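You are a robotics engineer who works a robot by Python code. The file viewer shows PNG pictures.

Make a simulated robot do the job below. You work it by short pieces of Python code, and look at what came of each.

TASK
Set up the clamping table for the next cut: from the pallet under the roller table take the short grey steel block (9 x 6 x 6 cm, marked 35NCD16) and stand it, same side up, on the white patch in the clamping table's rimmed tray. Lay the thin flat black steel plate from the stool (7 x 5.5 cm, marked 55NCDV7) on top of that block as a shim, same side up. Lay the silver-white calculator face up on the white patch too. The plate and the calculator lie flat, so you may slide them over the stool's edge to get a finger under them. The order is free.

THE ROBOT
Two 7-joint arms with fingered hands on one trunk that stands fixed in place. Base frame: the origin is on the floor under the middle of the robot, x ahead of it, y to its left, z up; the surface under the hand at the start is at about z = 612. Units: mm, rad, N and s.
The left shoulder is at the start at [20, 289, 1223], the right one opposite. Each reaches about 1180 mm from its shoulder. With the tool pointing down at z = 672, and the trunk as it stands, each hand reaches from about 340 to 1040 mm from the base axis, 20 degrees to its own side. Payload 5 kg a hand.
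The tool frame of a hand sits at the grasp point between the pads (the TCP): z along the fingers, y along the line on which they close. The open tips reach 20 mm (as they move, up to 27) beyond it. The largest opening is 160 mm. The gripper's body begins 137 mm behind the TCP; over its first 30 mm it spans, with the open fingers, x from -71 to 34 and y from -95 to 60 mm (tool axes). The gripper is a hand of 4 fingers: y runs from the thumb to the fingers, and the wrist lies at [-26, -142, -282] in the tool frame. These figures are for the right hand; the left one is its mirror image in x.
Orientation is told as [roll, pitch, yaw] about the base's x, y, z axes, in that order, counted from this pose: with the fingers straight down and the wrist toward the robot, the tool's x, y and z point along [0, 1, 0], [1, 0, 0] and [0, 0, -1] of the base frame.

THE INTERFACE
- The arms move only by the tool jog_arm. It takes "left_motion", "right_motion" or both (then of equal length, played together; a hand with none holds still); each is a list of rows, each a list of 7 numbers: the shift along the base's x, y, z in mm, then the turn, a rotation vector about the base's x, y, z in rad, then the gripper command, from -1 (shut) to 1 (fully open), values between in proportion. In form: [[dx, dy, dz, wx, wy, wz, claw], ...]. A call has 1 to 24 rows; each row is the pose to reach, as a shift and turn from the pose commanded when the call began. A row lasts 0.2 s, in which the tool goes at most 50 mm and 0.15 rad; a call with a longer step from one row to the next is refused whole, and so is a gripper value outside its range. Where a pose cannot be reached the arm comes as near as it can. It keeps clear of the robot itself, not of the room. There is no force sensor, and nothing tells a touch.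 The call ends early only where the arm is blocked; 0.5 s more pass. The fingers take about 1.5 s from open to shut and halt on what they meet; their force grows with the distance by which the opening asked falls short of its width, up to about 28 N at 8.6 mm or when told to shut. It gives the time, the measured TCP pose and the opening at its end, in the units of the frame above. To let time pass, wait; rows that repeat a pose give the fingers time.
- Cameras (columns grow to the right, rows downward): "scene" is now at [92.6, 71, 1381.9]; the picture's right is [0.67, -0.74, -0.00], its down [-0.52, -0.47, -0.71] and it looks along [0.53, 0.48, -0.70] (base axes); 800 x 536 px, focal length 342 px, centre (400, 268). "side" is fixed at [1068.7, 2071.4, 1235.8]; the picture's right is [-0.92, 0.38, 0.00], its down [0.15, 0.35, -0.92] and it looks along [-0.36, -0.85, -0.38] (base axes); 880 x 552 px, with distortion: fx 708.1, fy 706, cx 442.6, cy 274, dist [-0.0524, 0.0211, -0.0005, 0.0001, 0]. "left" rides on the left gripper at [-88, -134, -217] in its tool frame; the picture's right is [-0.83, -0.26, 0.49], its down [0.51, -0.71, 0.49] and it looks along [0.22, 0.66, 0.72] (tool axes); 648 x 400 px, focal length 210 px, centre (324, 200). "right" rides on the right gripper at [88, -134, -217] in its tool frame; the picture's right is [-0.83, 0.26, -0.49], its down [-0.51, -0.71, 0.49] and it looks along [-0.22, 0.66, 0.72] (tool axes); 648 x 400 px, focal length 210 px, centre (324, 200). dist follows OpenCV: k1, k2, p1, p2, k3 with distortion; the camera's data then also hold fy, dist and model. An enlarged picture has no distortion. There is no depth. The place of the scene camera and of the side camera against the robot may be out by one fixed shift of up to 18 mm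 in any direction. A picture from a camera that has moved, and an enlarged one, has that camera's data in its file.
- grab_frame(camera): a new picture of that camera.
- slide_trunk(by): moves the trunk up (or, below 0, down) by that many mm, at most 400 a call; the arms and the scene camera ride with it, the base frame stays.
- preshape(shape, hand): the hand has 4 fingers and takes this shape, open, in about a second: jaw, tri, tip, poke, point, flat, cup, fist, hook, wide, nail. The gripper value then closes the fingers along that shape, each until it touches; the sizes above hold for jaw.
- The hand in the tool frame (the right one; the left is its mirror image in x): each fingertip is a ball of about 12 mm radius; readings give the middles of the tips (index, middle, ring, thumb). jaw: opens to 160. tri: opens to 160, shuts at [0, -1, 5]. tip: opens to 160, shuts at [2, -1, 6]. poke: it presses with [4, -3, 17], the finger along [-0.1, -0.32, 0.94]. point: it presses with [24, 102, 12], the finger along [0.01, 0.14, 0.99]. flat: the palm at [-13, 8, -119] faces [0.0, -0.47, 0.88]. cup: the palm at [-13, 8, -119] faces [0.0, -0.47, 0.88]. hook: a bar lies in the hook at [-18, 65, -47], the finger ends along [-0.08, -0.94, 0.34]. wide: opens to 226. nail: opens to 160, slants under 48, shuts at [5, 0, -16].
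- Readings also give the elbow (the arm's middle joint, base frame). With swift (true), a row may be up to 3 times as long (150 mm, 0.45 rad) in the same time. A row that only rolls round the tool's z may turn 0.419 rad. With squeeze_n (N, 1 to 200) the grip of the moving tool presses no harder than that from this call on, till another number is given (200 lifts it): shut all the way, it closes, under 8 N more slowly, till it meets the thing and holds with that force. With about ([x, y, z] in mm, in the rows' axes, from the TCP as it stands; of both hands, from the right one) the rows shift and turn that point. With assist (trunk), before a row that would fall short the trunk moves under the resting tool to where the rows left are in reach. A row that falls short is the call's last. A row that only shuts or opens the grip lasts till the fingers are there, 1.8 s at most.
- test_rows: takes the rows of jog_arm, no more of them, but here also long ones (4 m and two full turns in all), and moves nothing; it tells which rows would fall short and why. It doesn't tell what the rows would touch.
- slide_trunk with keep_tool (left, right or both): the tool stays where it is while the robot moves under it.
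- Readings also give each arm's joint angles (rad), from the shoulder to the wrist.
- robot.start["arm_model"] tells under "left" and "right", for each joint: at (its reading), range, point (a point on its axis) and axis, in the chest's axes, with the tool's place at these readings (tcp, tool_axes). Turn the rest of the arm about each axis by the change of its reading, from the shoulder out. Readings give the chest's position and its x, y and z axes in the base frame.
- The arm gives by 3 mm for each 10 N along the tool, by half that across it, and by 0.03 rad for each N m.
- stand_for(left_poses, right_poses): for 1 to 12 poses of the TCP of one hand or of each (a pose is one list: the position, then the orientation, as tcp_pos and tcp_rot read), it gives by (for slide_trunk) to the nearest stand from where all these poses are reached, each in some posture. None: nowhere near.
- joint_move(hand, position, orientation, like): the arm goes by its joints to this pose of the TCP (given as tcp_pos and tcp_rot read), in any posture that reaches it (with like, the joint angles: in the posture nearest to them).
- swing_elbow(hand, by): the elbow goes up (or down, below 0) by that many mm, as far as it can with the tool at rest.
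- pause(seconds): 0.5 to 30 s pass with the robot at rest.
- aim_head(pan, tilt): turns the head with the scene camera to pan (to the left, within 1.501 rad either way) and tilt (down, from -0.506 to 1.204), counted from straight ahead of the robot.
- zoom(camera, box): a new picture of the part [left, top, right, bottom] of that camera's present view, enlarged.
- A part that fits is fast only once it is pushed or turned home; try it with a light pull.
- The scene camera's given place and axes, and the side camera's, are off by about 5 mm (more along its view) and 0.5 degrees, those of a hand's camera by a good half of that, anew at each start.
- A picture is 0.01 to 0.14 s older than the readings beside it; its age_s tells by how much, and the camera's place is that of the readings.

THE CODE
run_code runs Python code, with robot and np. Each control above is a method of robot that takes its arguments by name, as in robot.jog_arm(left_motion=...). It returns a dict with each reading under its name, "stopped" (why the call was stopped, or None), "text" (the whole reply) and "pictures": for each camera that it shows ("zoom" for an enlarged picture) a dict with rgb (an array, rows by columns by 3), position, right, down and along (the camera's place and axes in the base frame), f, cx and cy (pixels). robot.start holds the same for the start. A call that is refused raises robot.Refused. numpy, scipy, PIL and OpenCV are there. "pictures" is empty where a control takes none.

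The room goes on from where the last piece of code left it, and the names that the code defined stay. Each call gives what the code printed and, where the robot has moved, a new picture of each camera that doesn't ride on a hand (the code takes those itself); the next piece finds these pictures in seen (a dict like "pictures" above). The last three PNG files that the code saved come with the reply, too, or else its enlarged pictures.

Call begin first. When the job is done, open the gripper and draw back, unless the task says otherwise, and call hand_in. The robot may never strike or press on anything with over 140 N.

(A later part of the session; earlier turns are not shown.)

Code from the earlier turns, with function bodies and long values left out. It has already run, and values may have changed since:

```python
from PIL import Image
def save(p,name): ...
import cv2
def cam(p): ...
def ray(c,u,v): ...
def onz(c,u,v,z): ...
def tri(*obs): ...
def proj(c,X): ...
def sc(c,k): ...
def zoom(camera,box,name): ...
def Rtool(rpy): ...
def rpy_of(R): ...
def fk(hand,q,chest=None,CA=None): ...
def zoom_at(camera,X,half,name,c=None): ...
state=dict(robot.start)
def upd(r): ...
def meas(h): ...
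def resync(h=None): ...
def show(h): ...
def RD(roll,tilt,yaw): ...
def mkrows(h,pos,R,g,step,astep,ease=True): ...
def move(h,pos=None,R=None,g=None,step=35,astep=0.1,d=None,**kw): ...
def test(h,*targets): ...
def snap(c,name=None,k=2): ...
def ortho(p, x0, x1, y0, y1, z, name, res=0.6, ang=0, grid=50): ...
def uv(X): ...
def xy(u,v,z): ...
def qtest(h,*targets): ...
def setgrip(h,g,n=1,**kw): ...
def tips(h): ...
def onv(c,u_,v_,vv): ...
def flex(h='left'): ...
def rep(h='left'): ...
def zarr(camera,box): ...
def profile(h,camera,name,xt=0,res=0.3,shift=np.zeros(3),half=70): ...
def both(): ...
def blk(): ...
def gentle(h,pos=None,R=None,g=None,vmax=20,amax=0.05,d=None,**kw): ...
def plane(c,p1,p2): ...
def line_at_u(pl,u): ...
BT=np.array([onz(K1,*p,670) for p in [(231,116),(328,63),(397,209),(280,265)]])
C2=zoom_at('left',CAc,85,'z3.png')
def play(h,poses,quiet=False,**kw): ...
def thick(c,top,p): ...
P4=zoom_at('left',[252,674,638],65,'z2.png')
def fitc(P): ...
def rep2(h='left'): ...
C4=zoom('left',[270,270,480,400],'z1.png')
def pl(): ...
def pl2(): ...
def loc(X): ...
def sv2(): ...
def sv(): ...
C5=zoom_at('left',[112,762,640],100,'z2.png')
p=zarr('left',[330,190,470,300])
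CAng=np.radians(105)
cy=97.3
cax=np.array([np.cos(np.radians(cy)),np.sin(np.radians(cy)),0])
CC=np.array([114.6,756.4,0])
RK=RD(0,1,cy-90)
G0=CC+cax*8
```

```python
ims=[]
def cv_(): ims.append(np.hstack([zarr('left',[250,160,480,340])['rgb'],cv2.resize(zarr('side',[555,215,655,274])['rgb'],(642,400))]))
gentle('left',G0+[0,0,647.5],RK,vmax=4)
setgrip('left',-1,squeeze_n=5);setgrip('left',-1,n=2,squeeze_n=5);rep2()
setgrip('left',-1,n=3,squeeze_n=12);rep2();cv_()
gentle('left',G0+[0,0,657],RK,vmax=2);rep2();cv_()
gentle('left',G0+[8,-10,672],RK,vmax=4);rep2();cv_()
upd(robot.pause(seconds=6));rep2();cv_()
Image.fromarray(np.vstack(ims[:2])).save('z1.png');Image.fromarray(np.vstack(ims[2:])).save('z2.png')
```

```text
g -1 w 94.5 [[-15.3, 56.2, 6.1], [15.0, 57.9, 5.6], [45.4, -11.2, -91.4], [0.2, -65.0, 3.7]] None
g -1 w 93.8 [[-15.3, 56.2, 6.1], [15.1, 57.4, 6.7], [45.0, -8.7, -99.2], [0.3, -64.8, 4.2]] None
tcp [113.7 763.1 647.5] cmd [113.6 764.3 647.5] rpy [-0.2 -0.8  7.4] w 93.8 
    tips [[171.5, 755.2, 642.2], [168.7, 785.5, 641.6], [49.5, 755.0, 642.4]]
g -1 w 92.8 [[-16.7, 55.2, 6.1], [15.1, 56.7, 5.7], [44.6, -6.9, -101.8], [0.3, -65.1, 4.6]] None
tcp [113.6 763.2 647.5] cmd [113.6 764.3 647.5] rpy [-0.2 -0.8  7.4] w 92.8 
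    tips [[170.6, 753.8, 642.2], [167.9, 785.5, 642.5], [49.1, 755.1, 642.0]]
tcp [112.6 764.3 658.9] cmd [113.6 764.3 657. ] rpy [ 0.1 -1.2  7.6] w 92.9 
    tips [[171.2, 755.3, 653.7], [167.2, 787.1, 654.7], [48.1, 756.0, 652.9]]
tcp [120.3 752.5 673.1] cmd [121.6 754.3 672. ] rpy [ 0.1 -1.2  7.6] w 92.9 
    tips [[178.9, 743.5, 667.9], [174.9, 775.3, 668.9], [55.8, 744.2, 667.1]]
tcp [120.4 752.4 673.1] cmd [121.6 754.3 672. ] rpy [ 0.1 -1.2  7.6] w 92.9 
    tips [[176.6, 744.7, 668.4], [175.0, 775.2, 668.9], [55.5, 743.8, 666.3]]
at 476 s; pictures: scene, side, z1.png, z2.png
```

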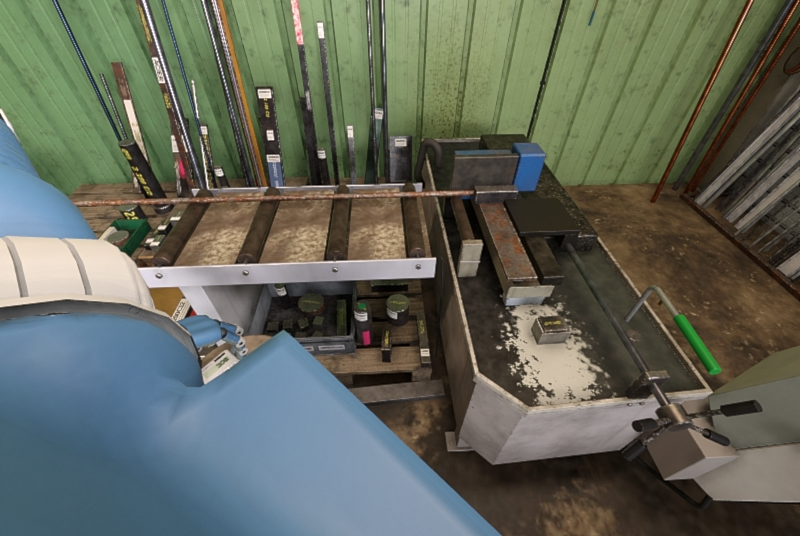

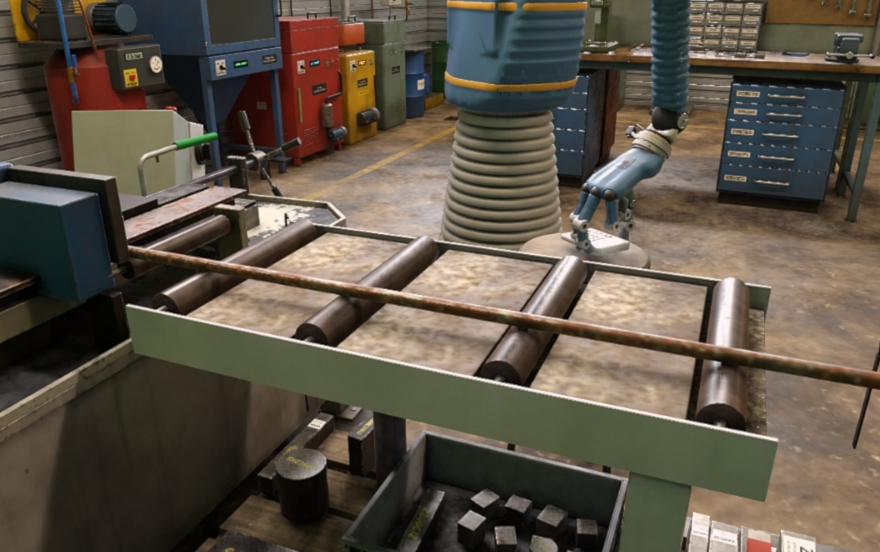

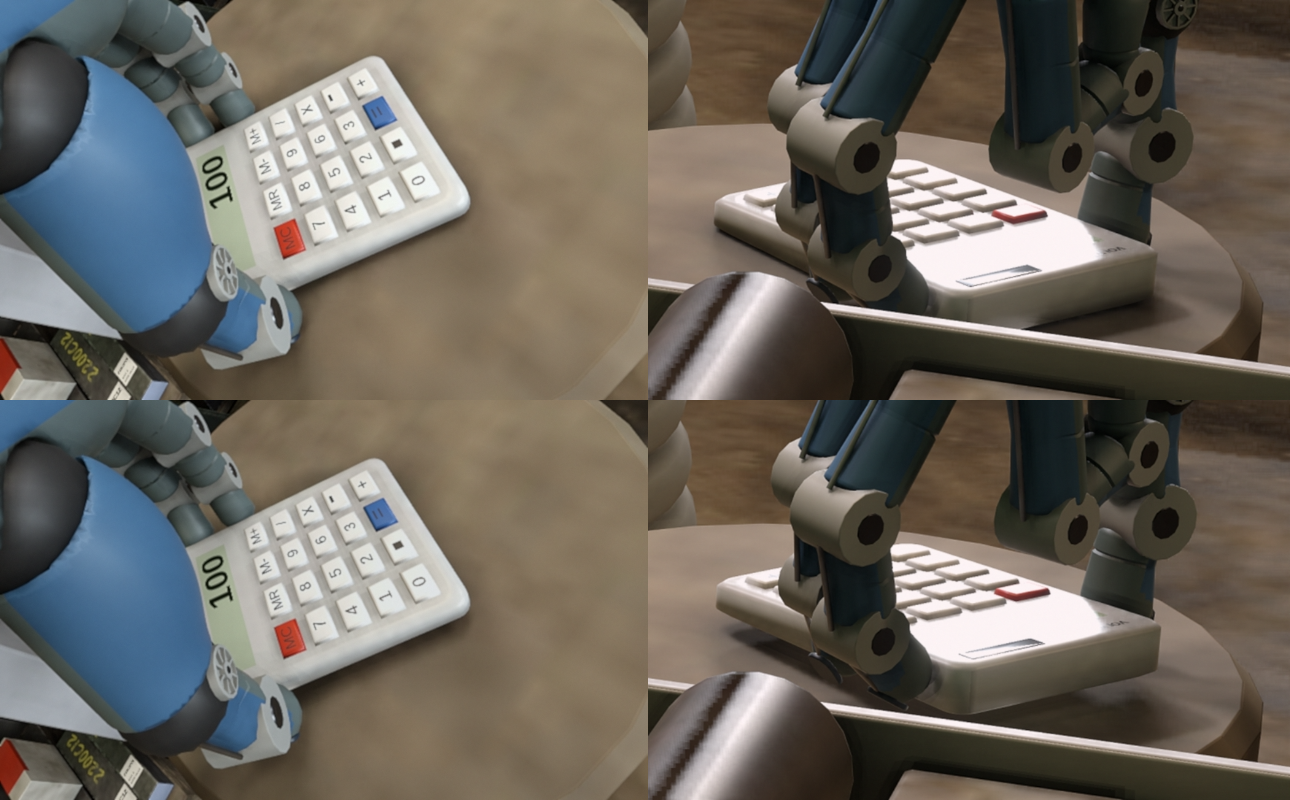

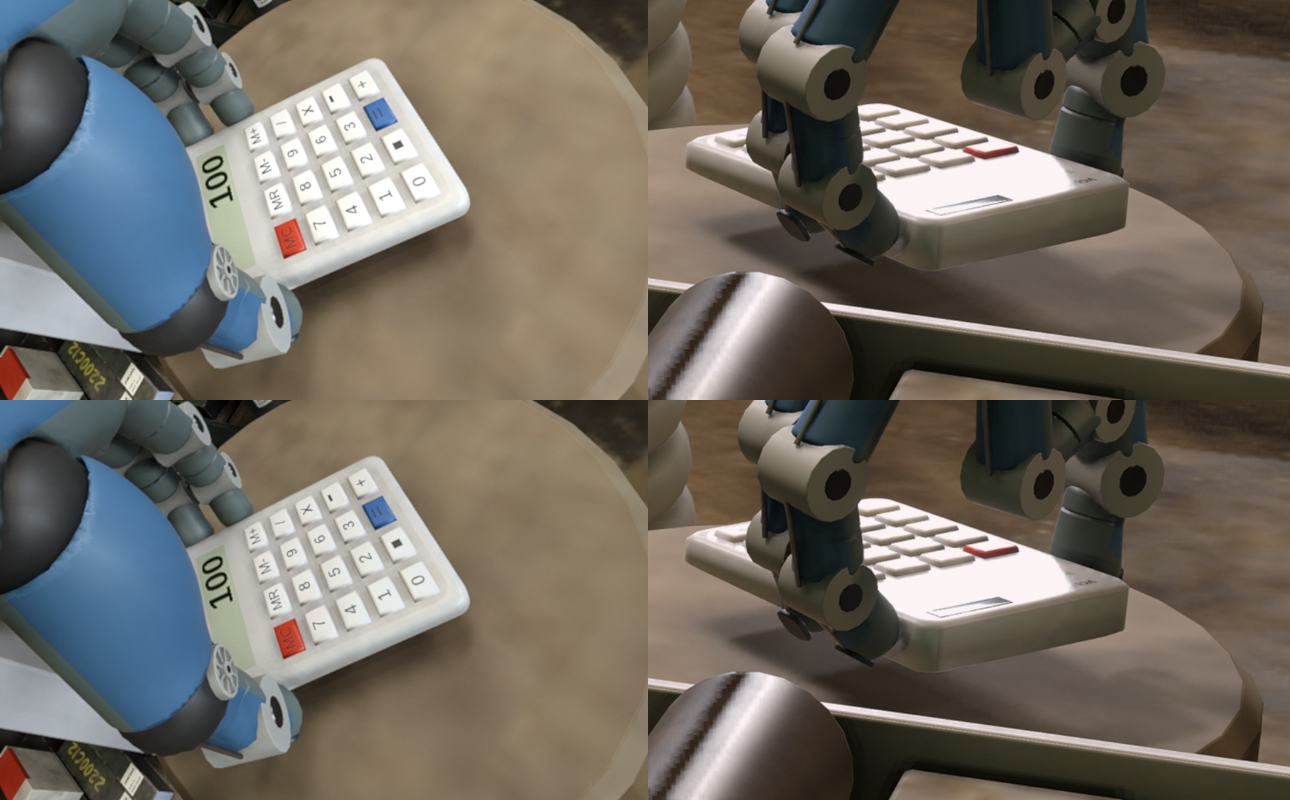

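```python
for i in range(2):
    move('left',d=[0,0,30],step=15,quiet=True);move('left',d=[0,0,-30],step=15,quiet=True);print(state['left_grip_width'])
ims=[zarr('left',[250,160,480,340])['rgb']]
assert state['left_grip_width']>91.5
ok=gentle('left',[200,730,820],RD(0,1,12),vmax=30,amax=0.1)
ok=ok and gentle('left',[520,500,940],RD(0,1,15),vmax=35,amax=0.1)
ok=ok and gentle('left',[620,380,950],RD(0,1,5),vmax=35,amax=0.1);print(state['left_grip_width']);ims.append(zarr('left',[250,160,480,340])['rgb'])
upd(robot.slide_trunk(by=-160));resync();show('left')
RC2=RD(0,1,-44.2)
print(qtest('left',(xy(620,-330,790),RD(0,1,-20)),(xy(600,-519.5,740),RC2),(xy(605,-519.5,632),RC2)))
ok=ok and gentle('left',xy(620,-330,790),RD(0,1,-20),vmax=30,amax=0.1)
ok=ok and gentle('left',xy(598,-519.5,735),RC2,vmax=25,amax=0.08);rep2()
Image.fromarray(np.hstack(ims)).save('z1.png')
K6=zoom('left',[250,150,500,340],'z2.png')
K7=zoom('scene',[500,255,660,375],'z3.png')
```

```text
92.8
92.8
92.9
left t 491.8 pos [620.5, 378.3, 791.5] rpy° [-0.1 -1.3  4.9] w 92.9 elbow [360.5, 433.1, 1472.4] q [2.293, 0.328, -0.056, 2.131, 0.019, 0.529, -0.276] stopped None
every row is in reach
tcp [789.8  48.6 734.7] cmd [790.6  48.6 735. ] rpy [  0.2  -0.8 -43.8] w 92.8 
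    tips [[819.6, -1.5, 728.7], [841.8, 21.0, 728.5], [743.9, 93.0, 729.1]]
at 498 s; pictures: scene, side, z1.png, z2.png, z3.png
```

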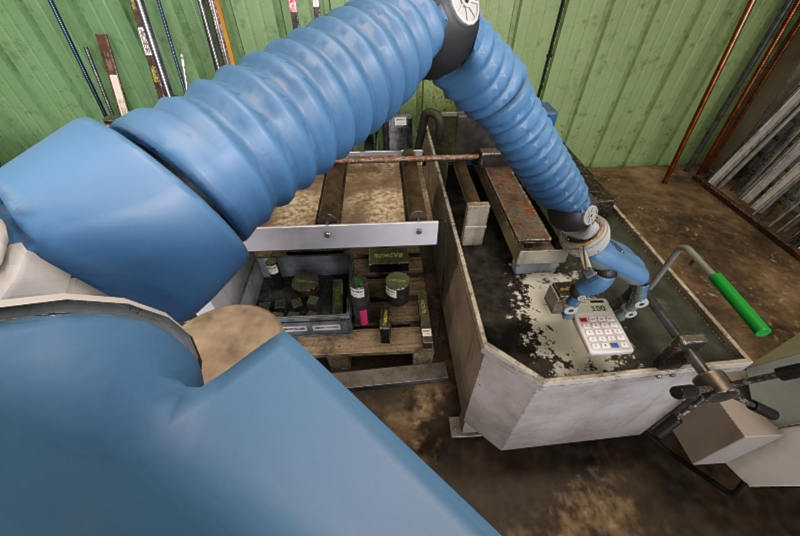

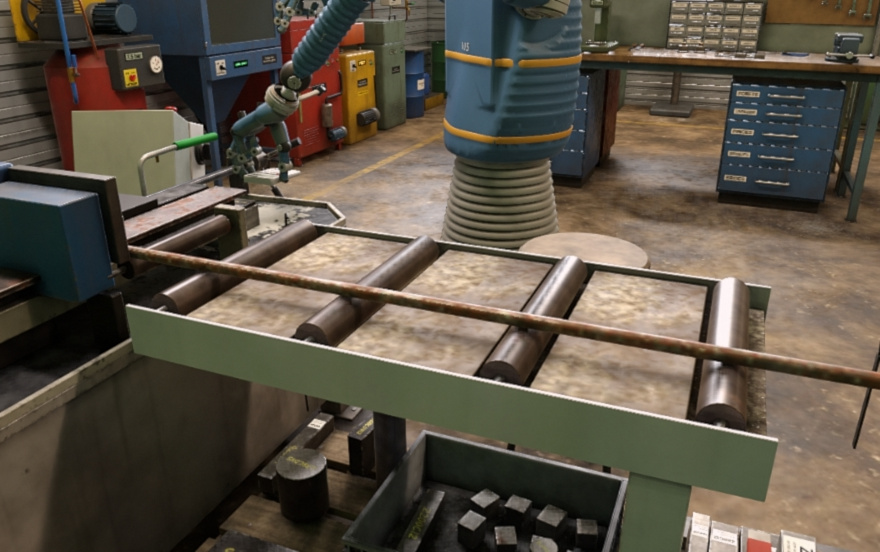

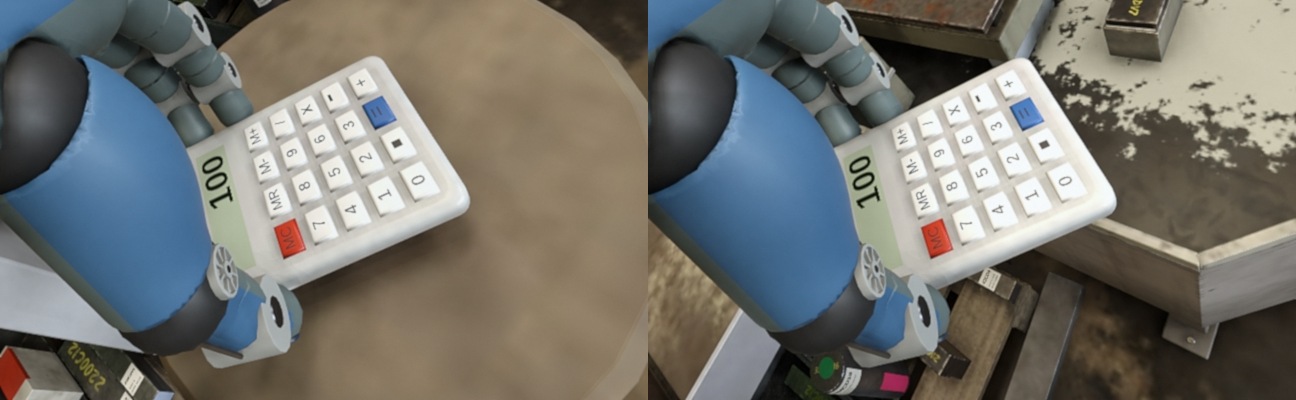

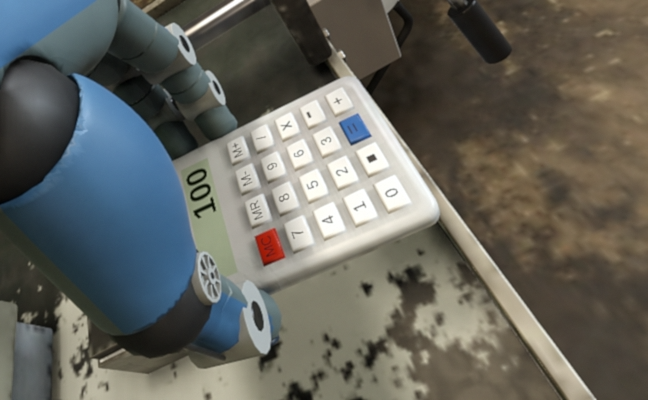

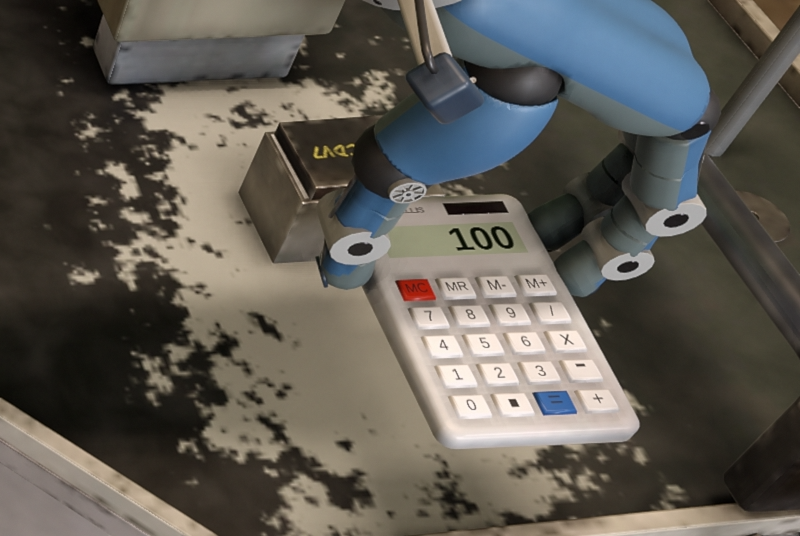

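```python
sm=[]
for X,p in [(np.r_[BT[2][:2],612],(272,262)),(np.r_[BT[3][:2],612],(238,195))]:
    o,d=ray(K7,*p);M=np.eye(3)-np.outer(d,d);sm.append(M@(X-o))
print(np.array(sm));K7c=dict(K7,position=K7['position']+np.mean(sm,0))
for nm,a,b in [('blue',(355,128),(555,402)),('red',(269,247),(416,289)),('0',(392,193),(471,405))]:
    X,e=tri((K6,*a),(K7c,*b));print(nm,uv(X),e)
for nm,p,z in [('far R',(512,195),733),('far mid',(450,195),733),('near L',(443,446),718),('near R',(635,438),718),('left mid',(400,355),716),('right mid',(588,330),728)]: print(nm,uv(onz(K7c,*p,z)))
print('tcp',uv(meas('left')[0]))
```

```text
[[  4.  -17.2   1.8]
 [  5.6 -16.    2.8]]
blue [ 505.  -523.3  728.1] [0.2 0.2]
red [ 573.8 -481.2  731.7] [0.3 0.3]
0 [ 505.2 -480.6  728.2] [0.2 0.2]
far R [ 633.7 -560.8  733. ]
far mid [ 635.3 -526.7  733. ]
near L [ 489.1 -463.5  718. ]
near R [ 489.2 -559.7  718. ]
left mid [ 543.8 -466.1  716. ]
right mid [ 546.6 -561.1  728. ]
tcp [ 597.4 -518.9  734.7]
at 498 s; pictures: none, as the robot has not moved
```

```python
ims=[]
def sv(): ims.append(cv2.resize(zarr('scene',[510,265,650,375])['rgb'],(648,434)))
gentle('left',xy(616,-519.5,700),RC2,vmax=12);sv()
gentle('left',xy(616,-519.5,650),RC2,vmax=10);rep2();sv()
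for z in [638,634,631]:
    gentle('left',xy(616,-519.5,z),RC2,vmax=4);rep2()
sv();print(uv(meas('left')[0]))
Image.fromarray(np.vstack([np.hstack(ims[:2]),np.hstack([ims[2],ims[2]*0])])).save('z1.png')
K6=zoom('left',[250,150,500,340],'z2.png')
```

```text
tcp [804.6  62.2 648.8] cmd [803.5  61.2 650. ] rpy [  0.   -0.9 -43.8] w 92.3 
    tips [[834.2, 12.8, 643.5], [855.8, 34.1, 642.5], [757.8, 107.0, 643.0]]
tcp [802.9  61.8 637.7] cmd [803.5  61.2 638. ] rpy [  0.   -0.9 -43.8] w 92.3 
    tips [[832.5, 12.4, 632.4], [854.1, 33.7, 631.4], [756.0, 106.5, 631.5]]
tcp [803.6  61.2 633.9] cmd [803.5  61.2 634. ] rpy [  0.   -0.9 -43.8] w 92.3 
    tips [[833.2, 11.8, 628.6], [854.8, 33.1, 627.6], [756.7, 105.9, 627.7]]
tcp [804.1  61.4 633.5] cmd [803.5  61.2 631. ] rpy [  0.   -0.8 -43.8] w 92.3 
    tips [[833.7, 12.0, 628.1], [855.3, 33.3, 627.1], [757.2, 106.1, 627.4]]
[ 616.6 -519.8  633.5]
at 504 s; pictures: scene, side, z1.png, z2.png
```

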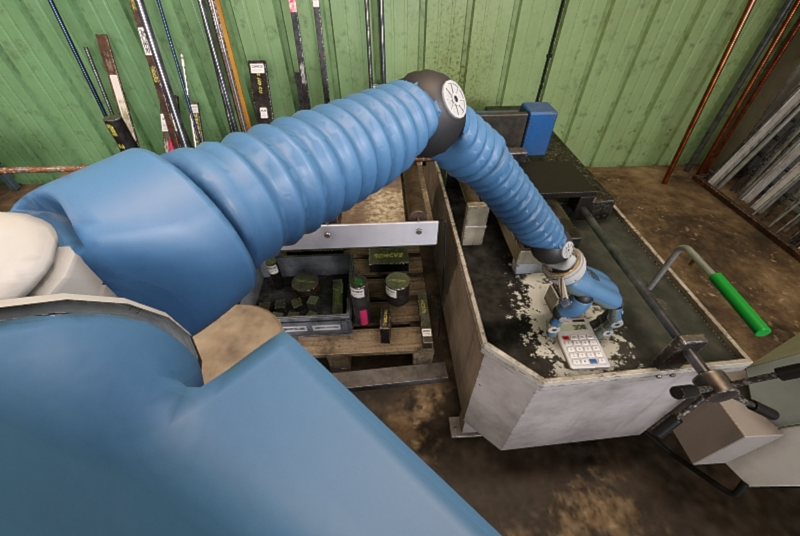

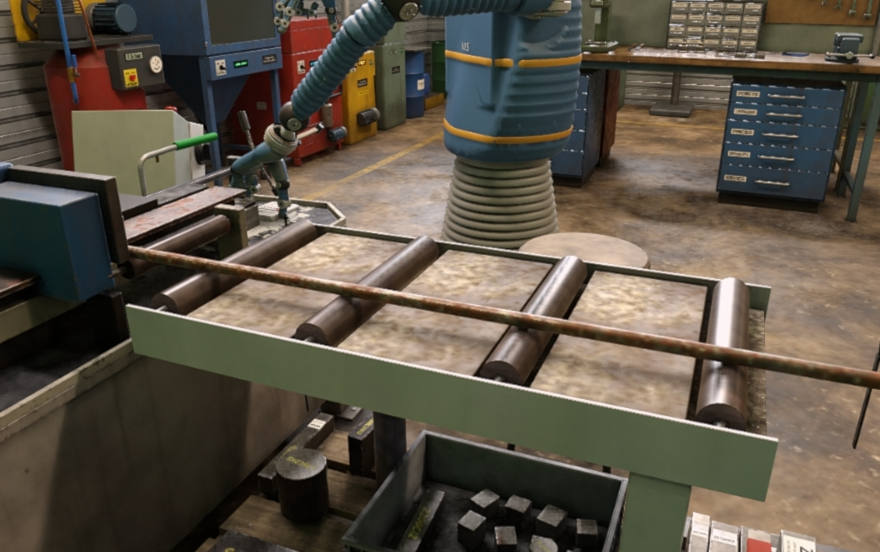

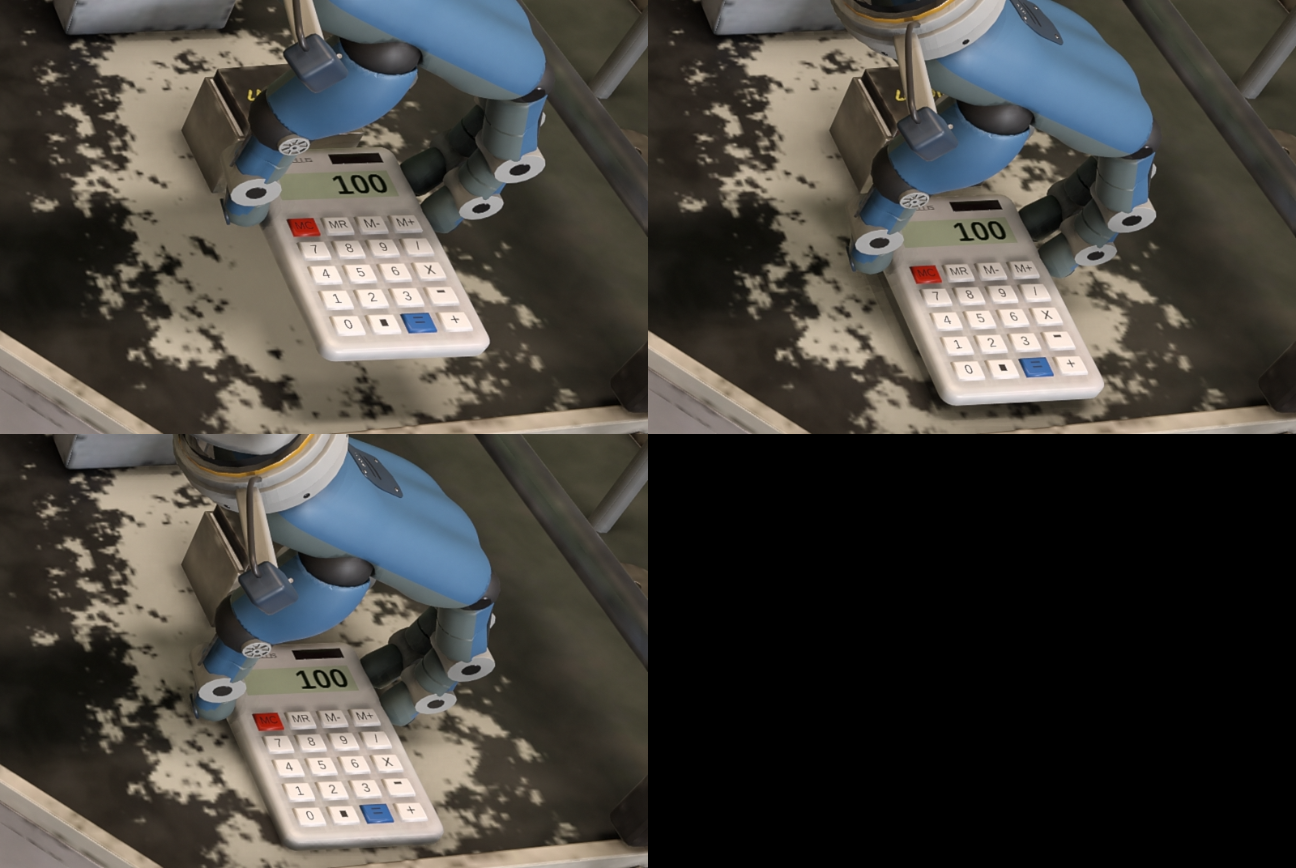

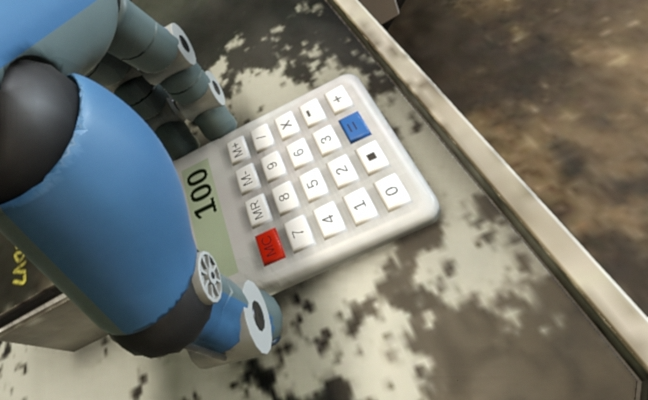

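```python
gentle('left',xy(616,-519.5,634),RC2,vmax=4)
setgrip('left',0.42)
gentle('left',xy(591,-517,636),RC2,vmax=6)
gentle('left',xy(591,-517,634),RC2,vmax=3)
setgrip('left',-1,squeeze_n=5);setgrip('left',-1,n=2,squeeze_n=5);print(uv(meas('left')[0]))
gentle('left',xy(609,-517.5,634.5),RC2,vmax=3);print(uv(meas('left')[0]))
setgrip('left',0.5,squeeze_n=200)
gentle('left',xy(606,-517.5,760),RC2,vmax=20)
move('left',xy(680,-400,850),RD(0,0,-40),g=1.0,quiet=True)
pF=robot.grab_frame(camera='left')['pictures']['left']
K8=zoom_at('left',xy(650,-517,630),130,'z1.png')
K7=zoom('scene',[495,255,655,385],'z3.png')
```

```text
g 0.42 w 114.0 [[-16.7, 68.9, 6.4], [14.5, 69.2, 7.3], [44.4, -11.3, -86.8], [-0.5, -70.6, 4.9]] None
g -1 w 95.7 [[-14.8, 58.7, 5.1], [14.8, 60.1, 6.1], [44.7, -10.3, -98.3], [0.3, -62.3, 5.2]] None
g -1 w 95.7 [[-14.8, 58.7, 5.1], [14.8, 60.1, 6.1], [45.0, -7.9, -100.7], [0.3, -62.3, 5.2]] None
[ 590.6 -517.4  633.3]
[ 609.9 -517.9  634.7]
g 0.5 w 119.7 [[-14.9, 71.8, 7.5], [14.7, 72.4, 7.1], [44.9, -10.7, -87.1], [0.4, -73.9, 5.3]] None
at 521 s; pictures: scene, side, z1.png, z3.png
```

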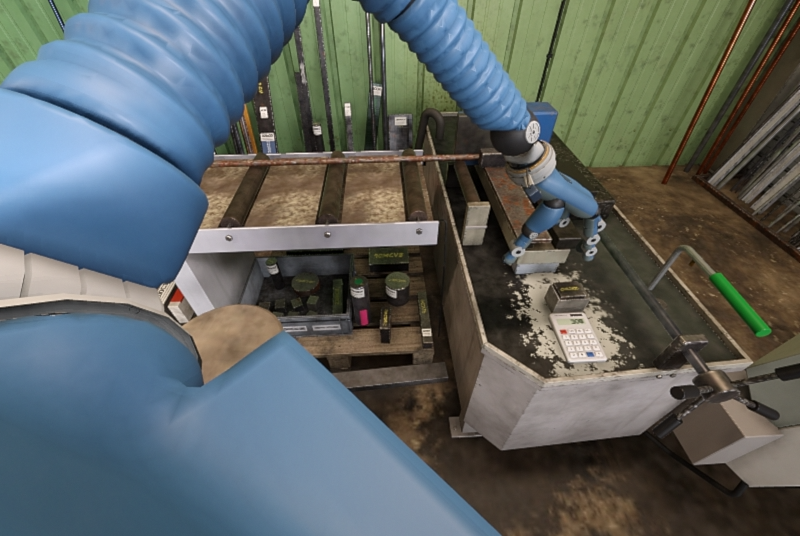

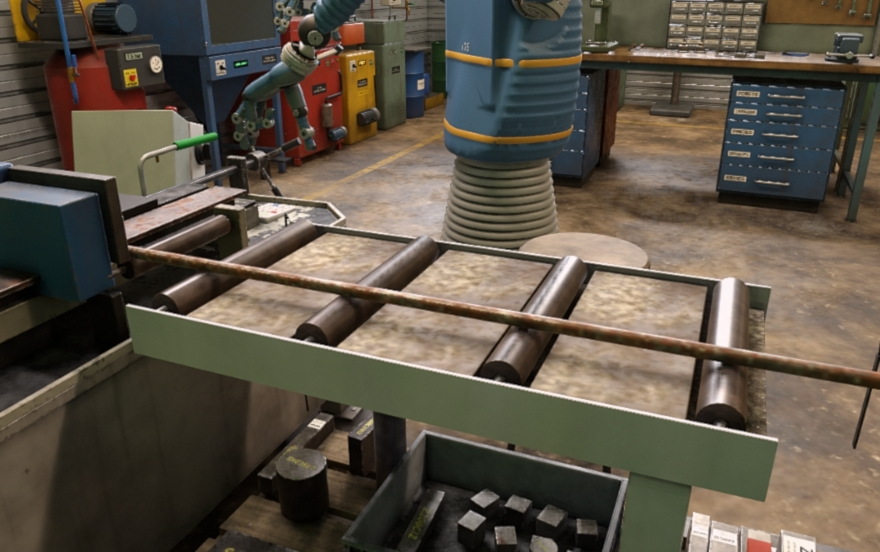

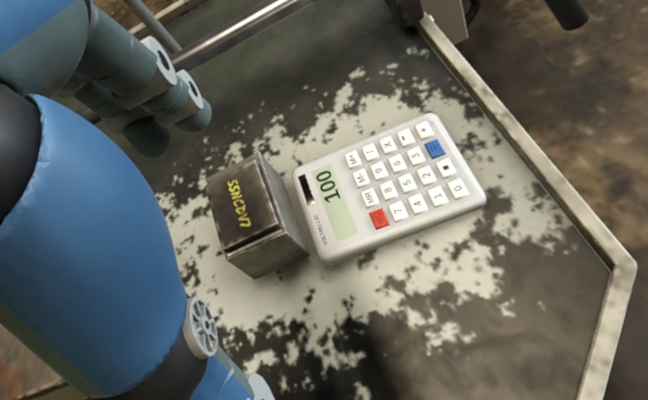

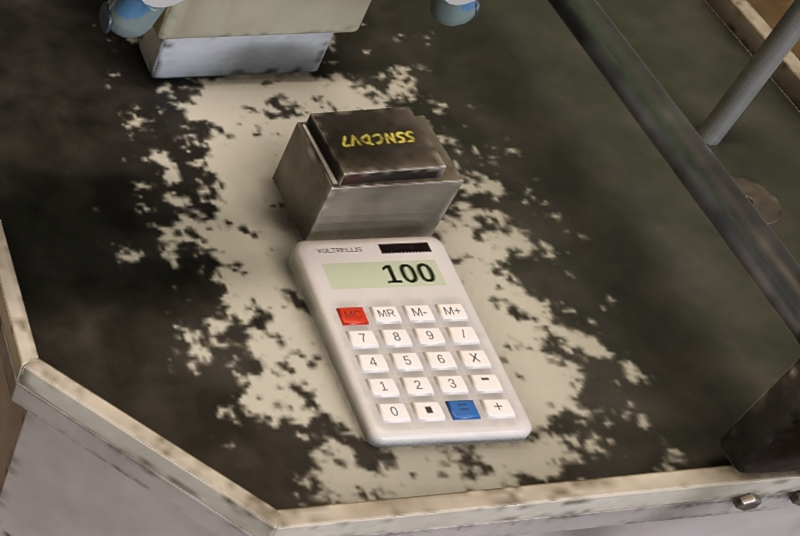

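```python
move('left',[620,560,930],RD(0,0,0),g=1.0,step=35)
upd(robot.pause(seconds=2))
zoom('scene',[330,230,460,360],'z1.png')
zoom('scene',[495,255,655,385],'z2.png')
zoom('side',[220,340,520,552],'z3.png');
print(state['chest position'],state['left_grip_width'],state['right_grip_width'])
```

```text
left t 527.0 pos [622.4, 560.2, 931.0] rpy° [-0.1  0.1  0.4] w 151.2 elbow [201.3, 564.8, 1524.8] q [2.705, 0.632, -0.302, 1.946, -0.29, -0.009, -0.394] stopped None
[5.9, 1.0, 1218.8] 151.2 155.3
at 530 s; pictures: scene, side, z1.png, z2.png, z3.png
```

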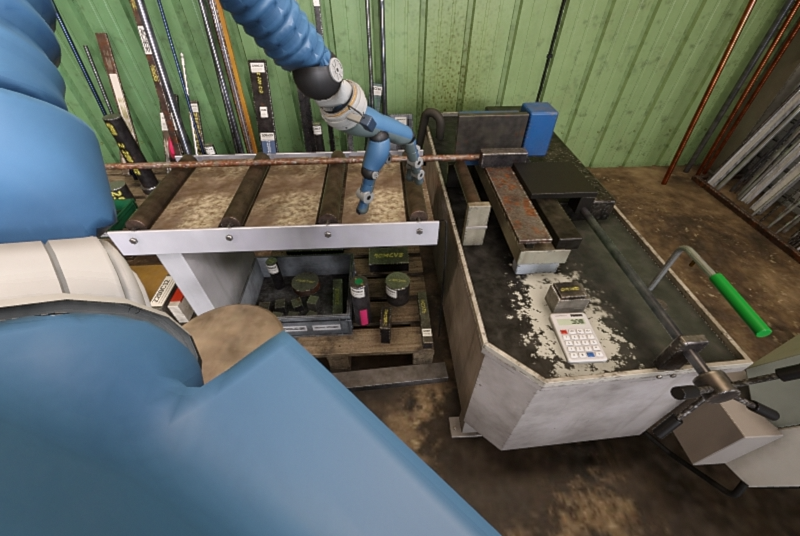

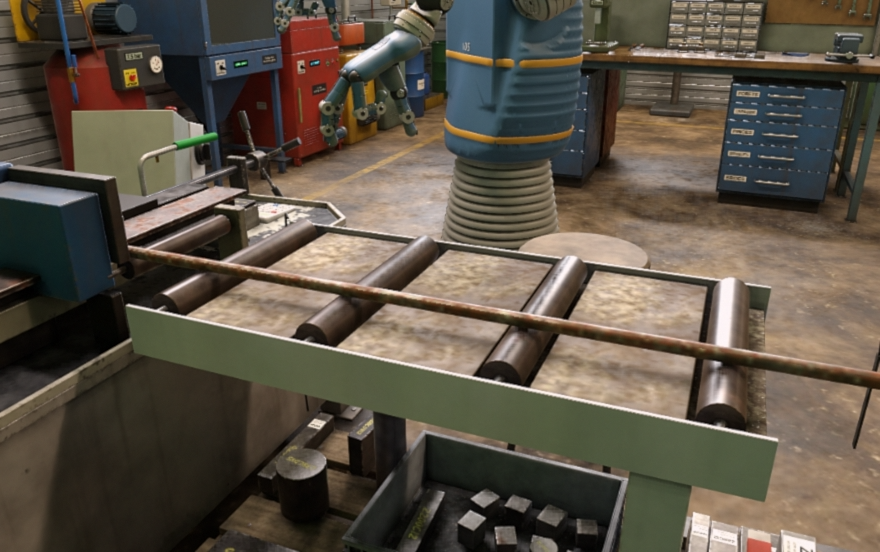

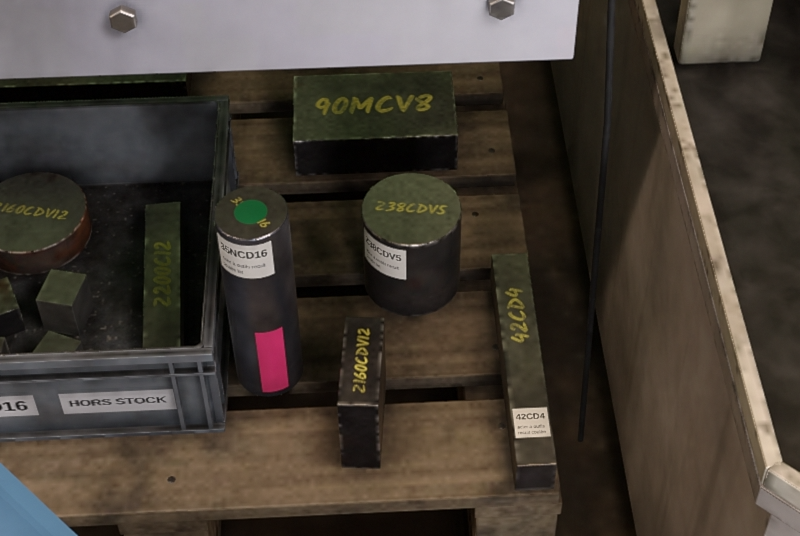

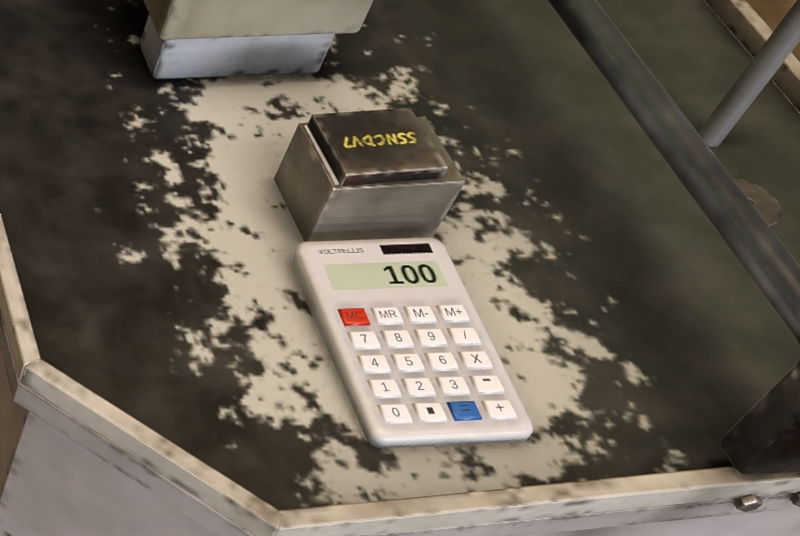

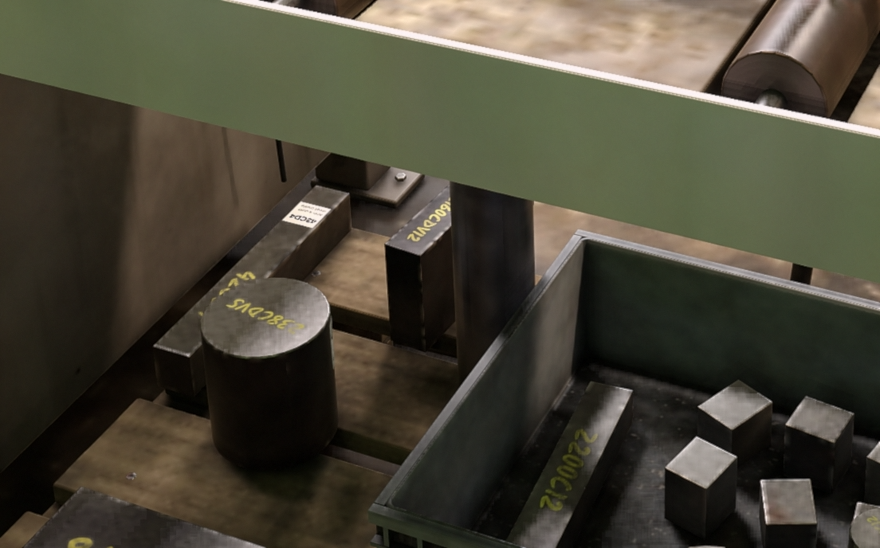

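Request:
hand_in()

```text
Handed in.
```

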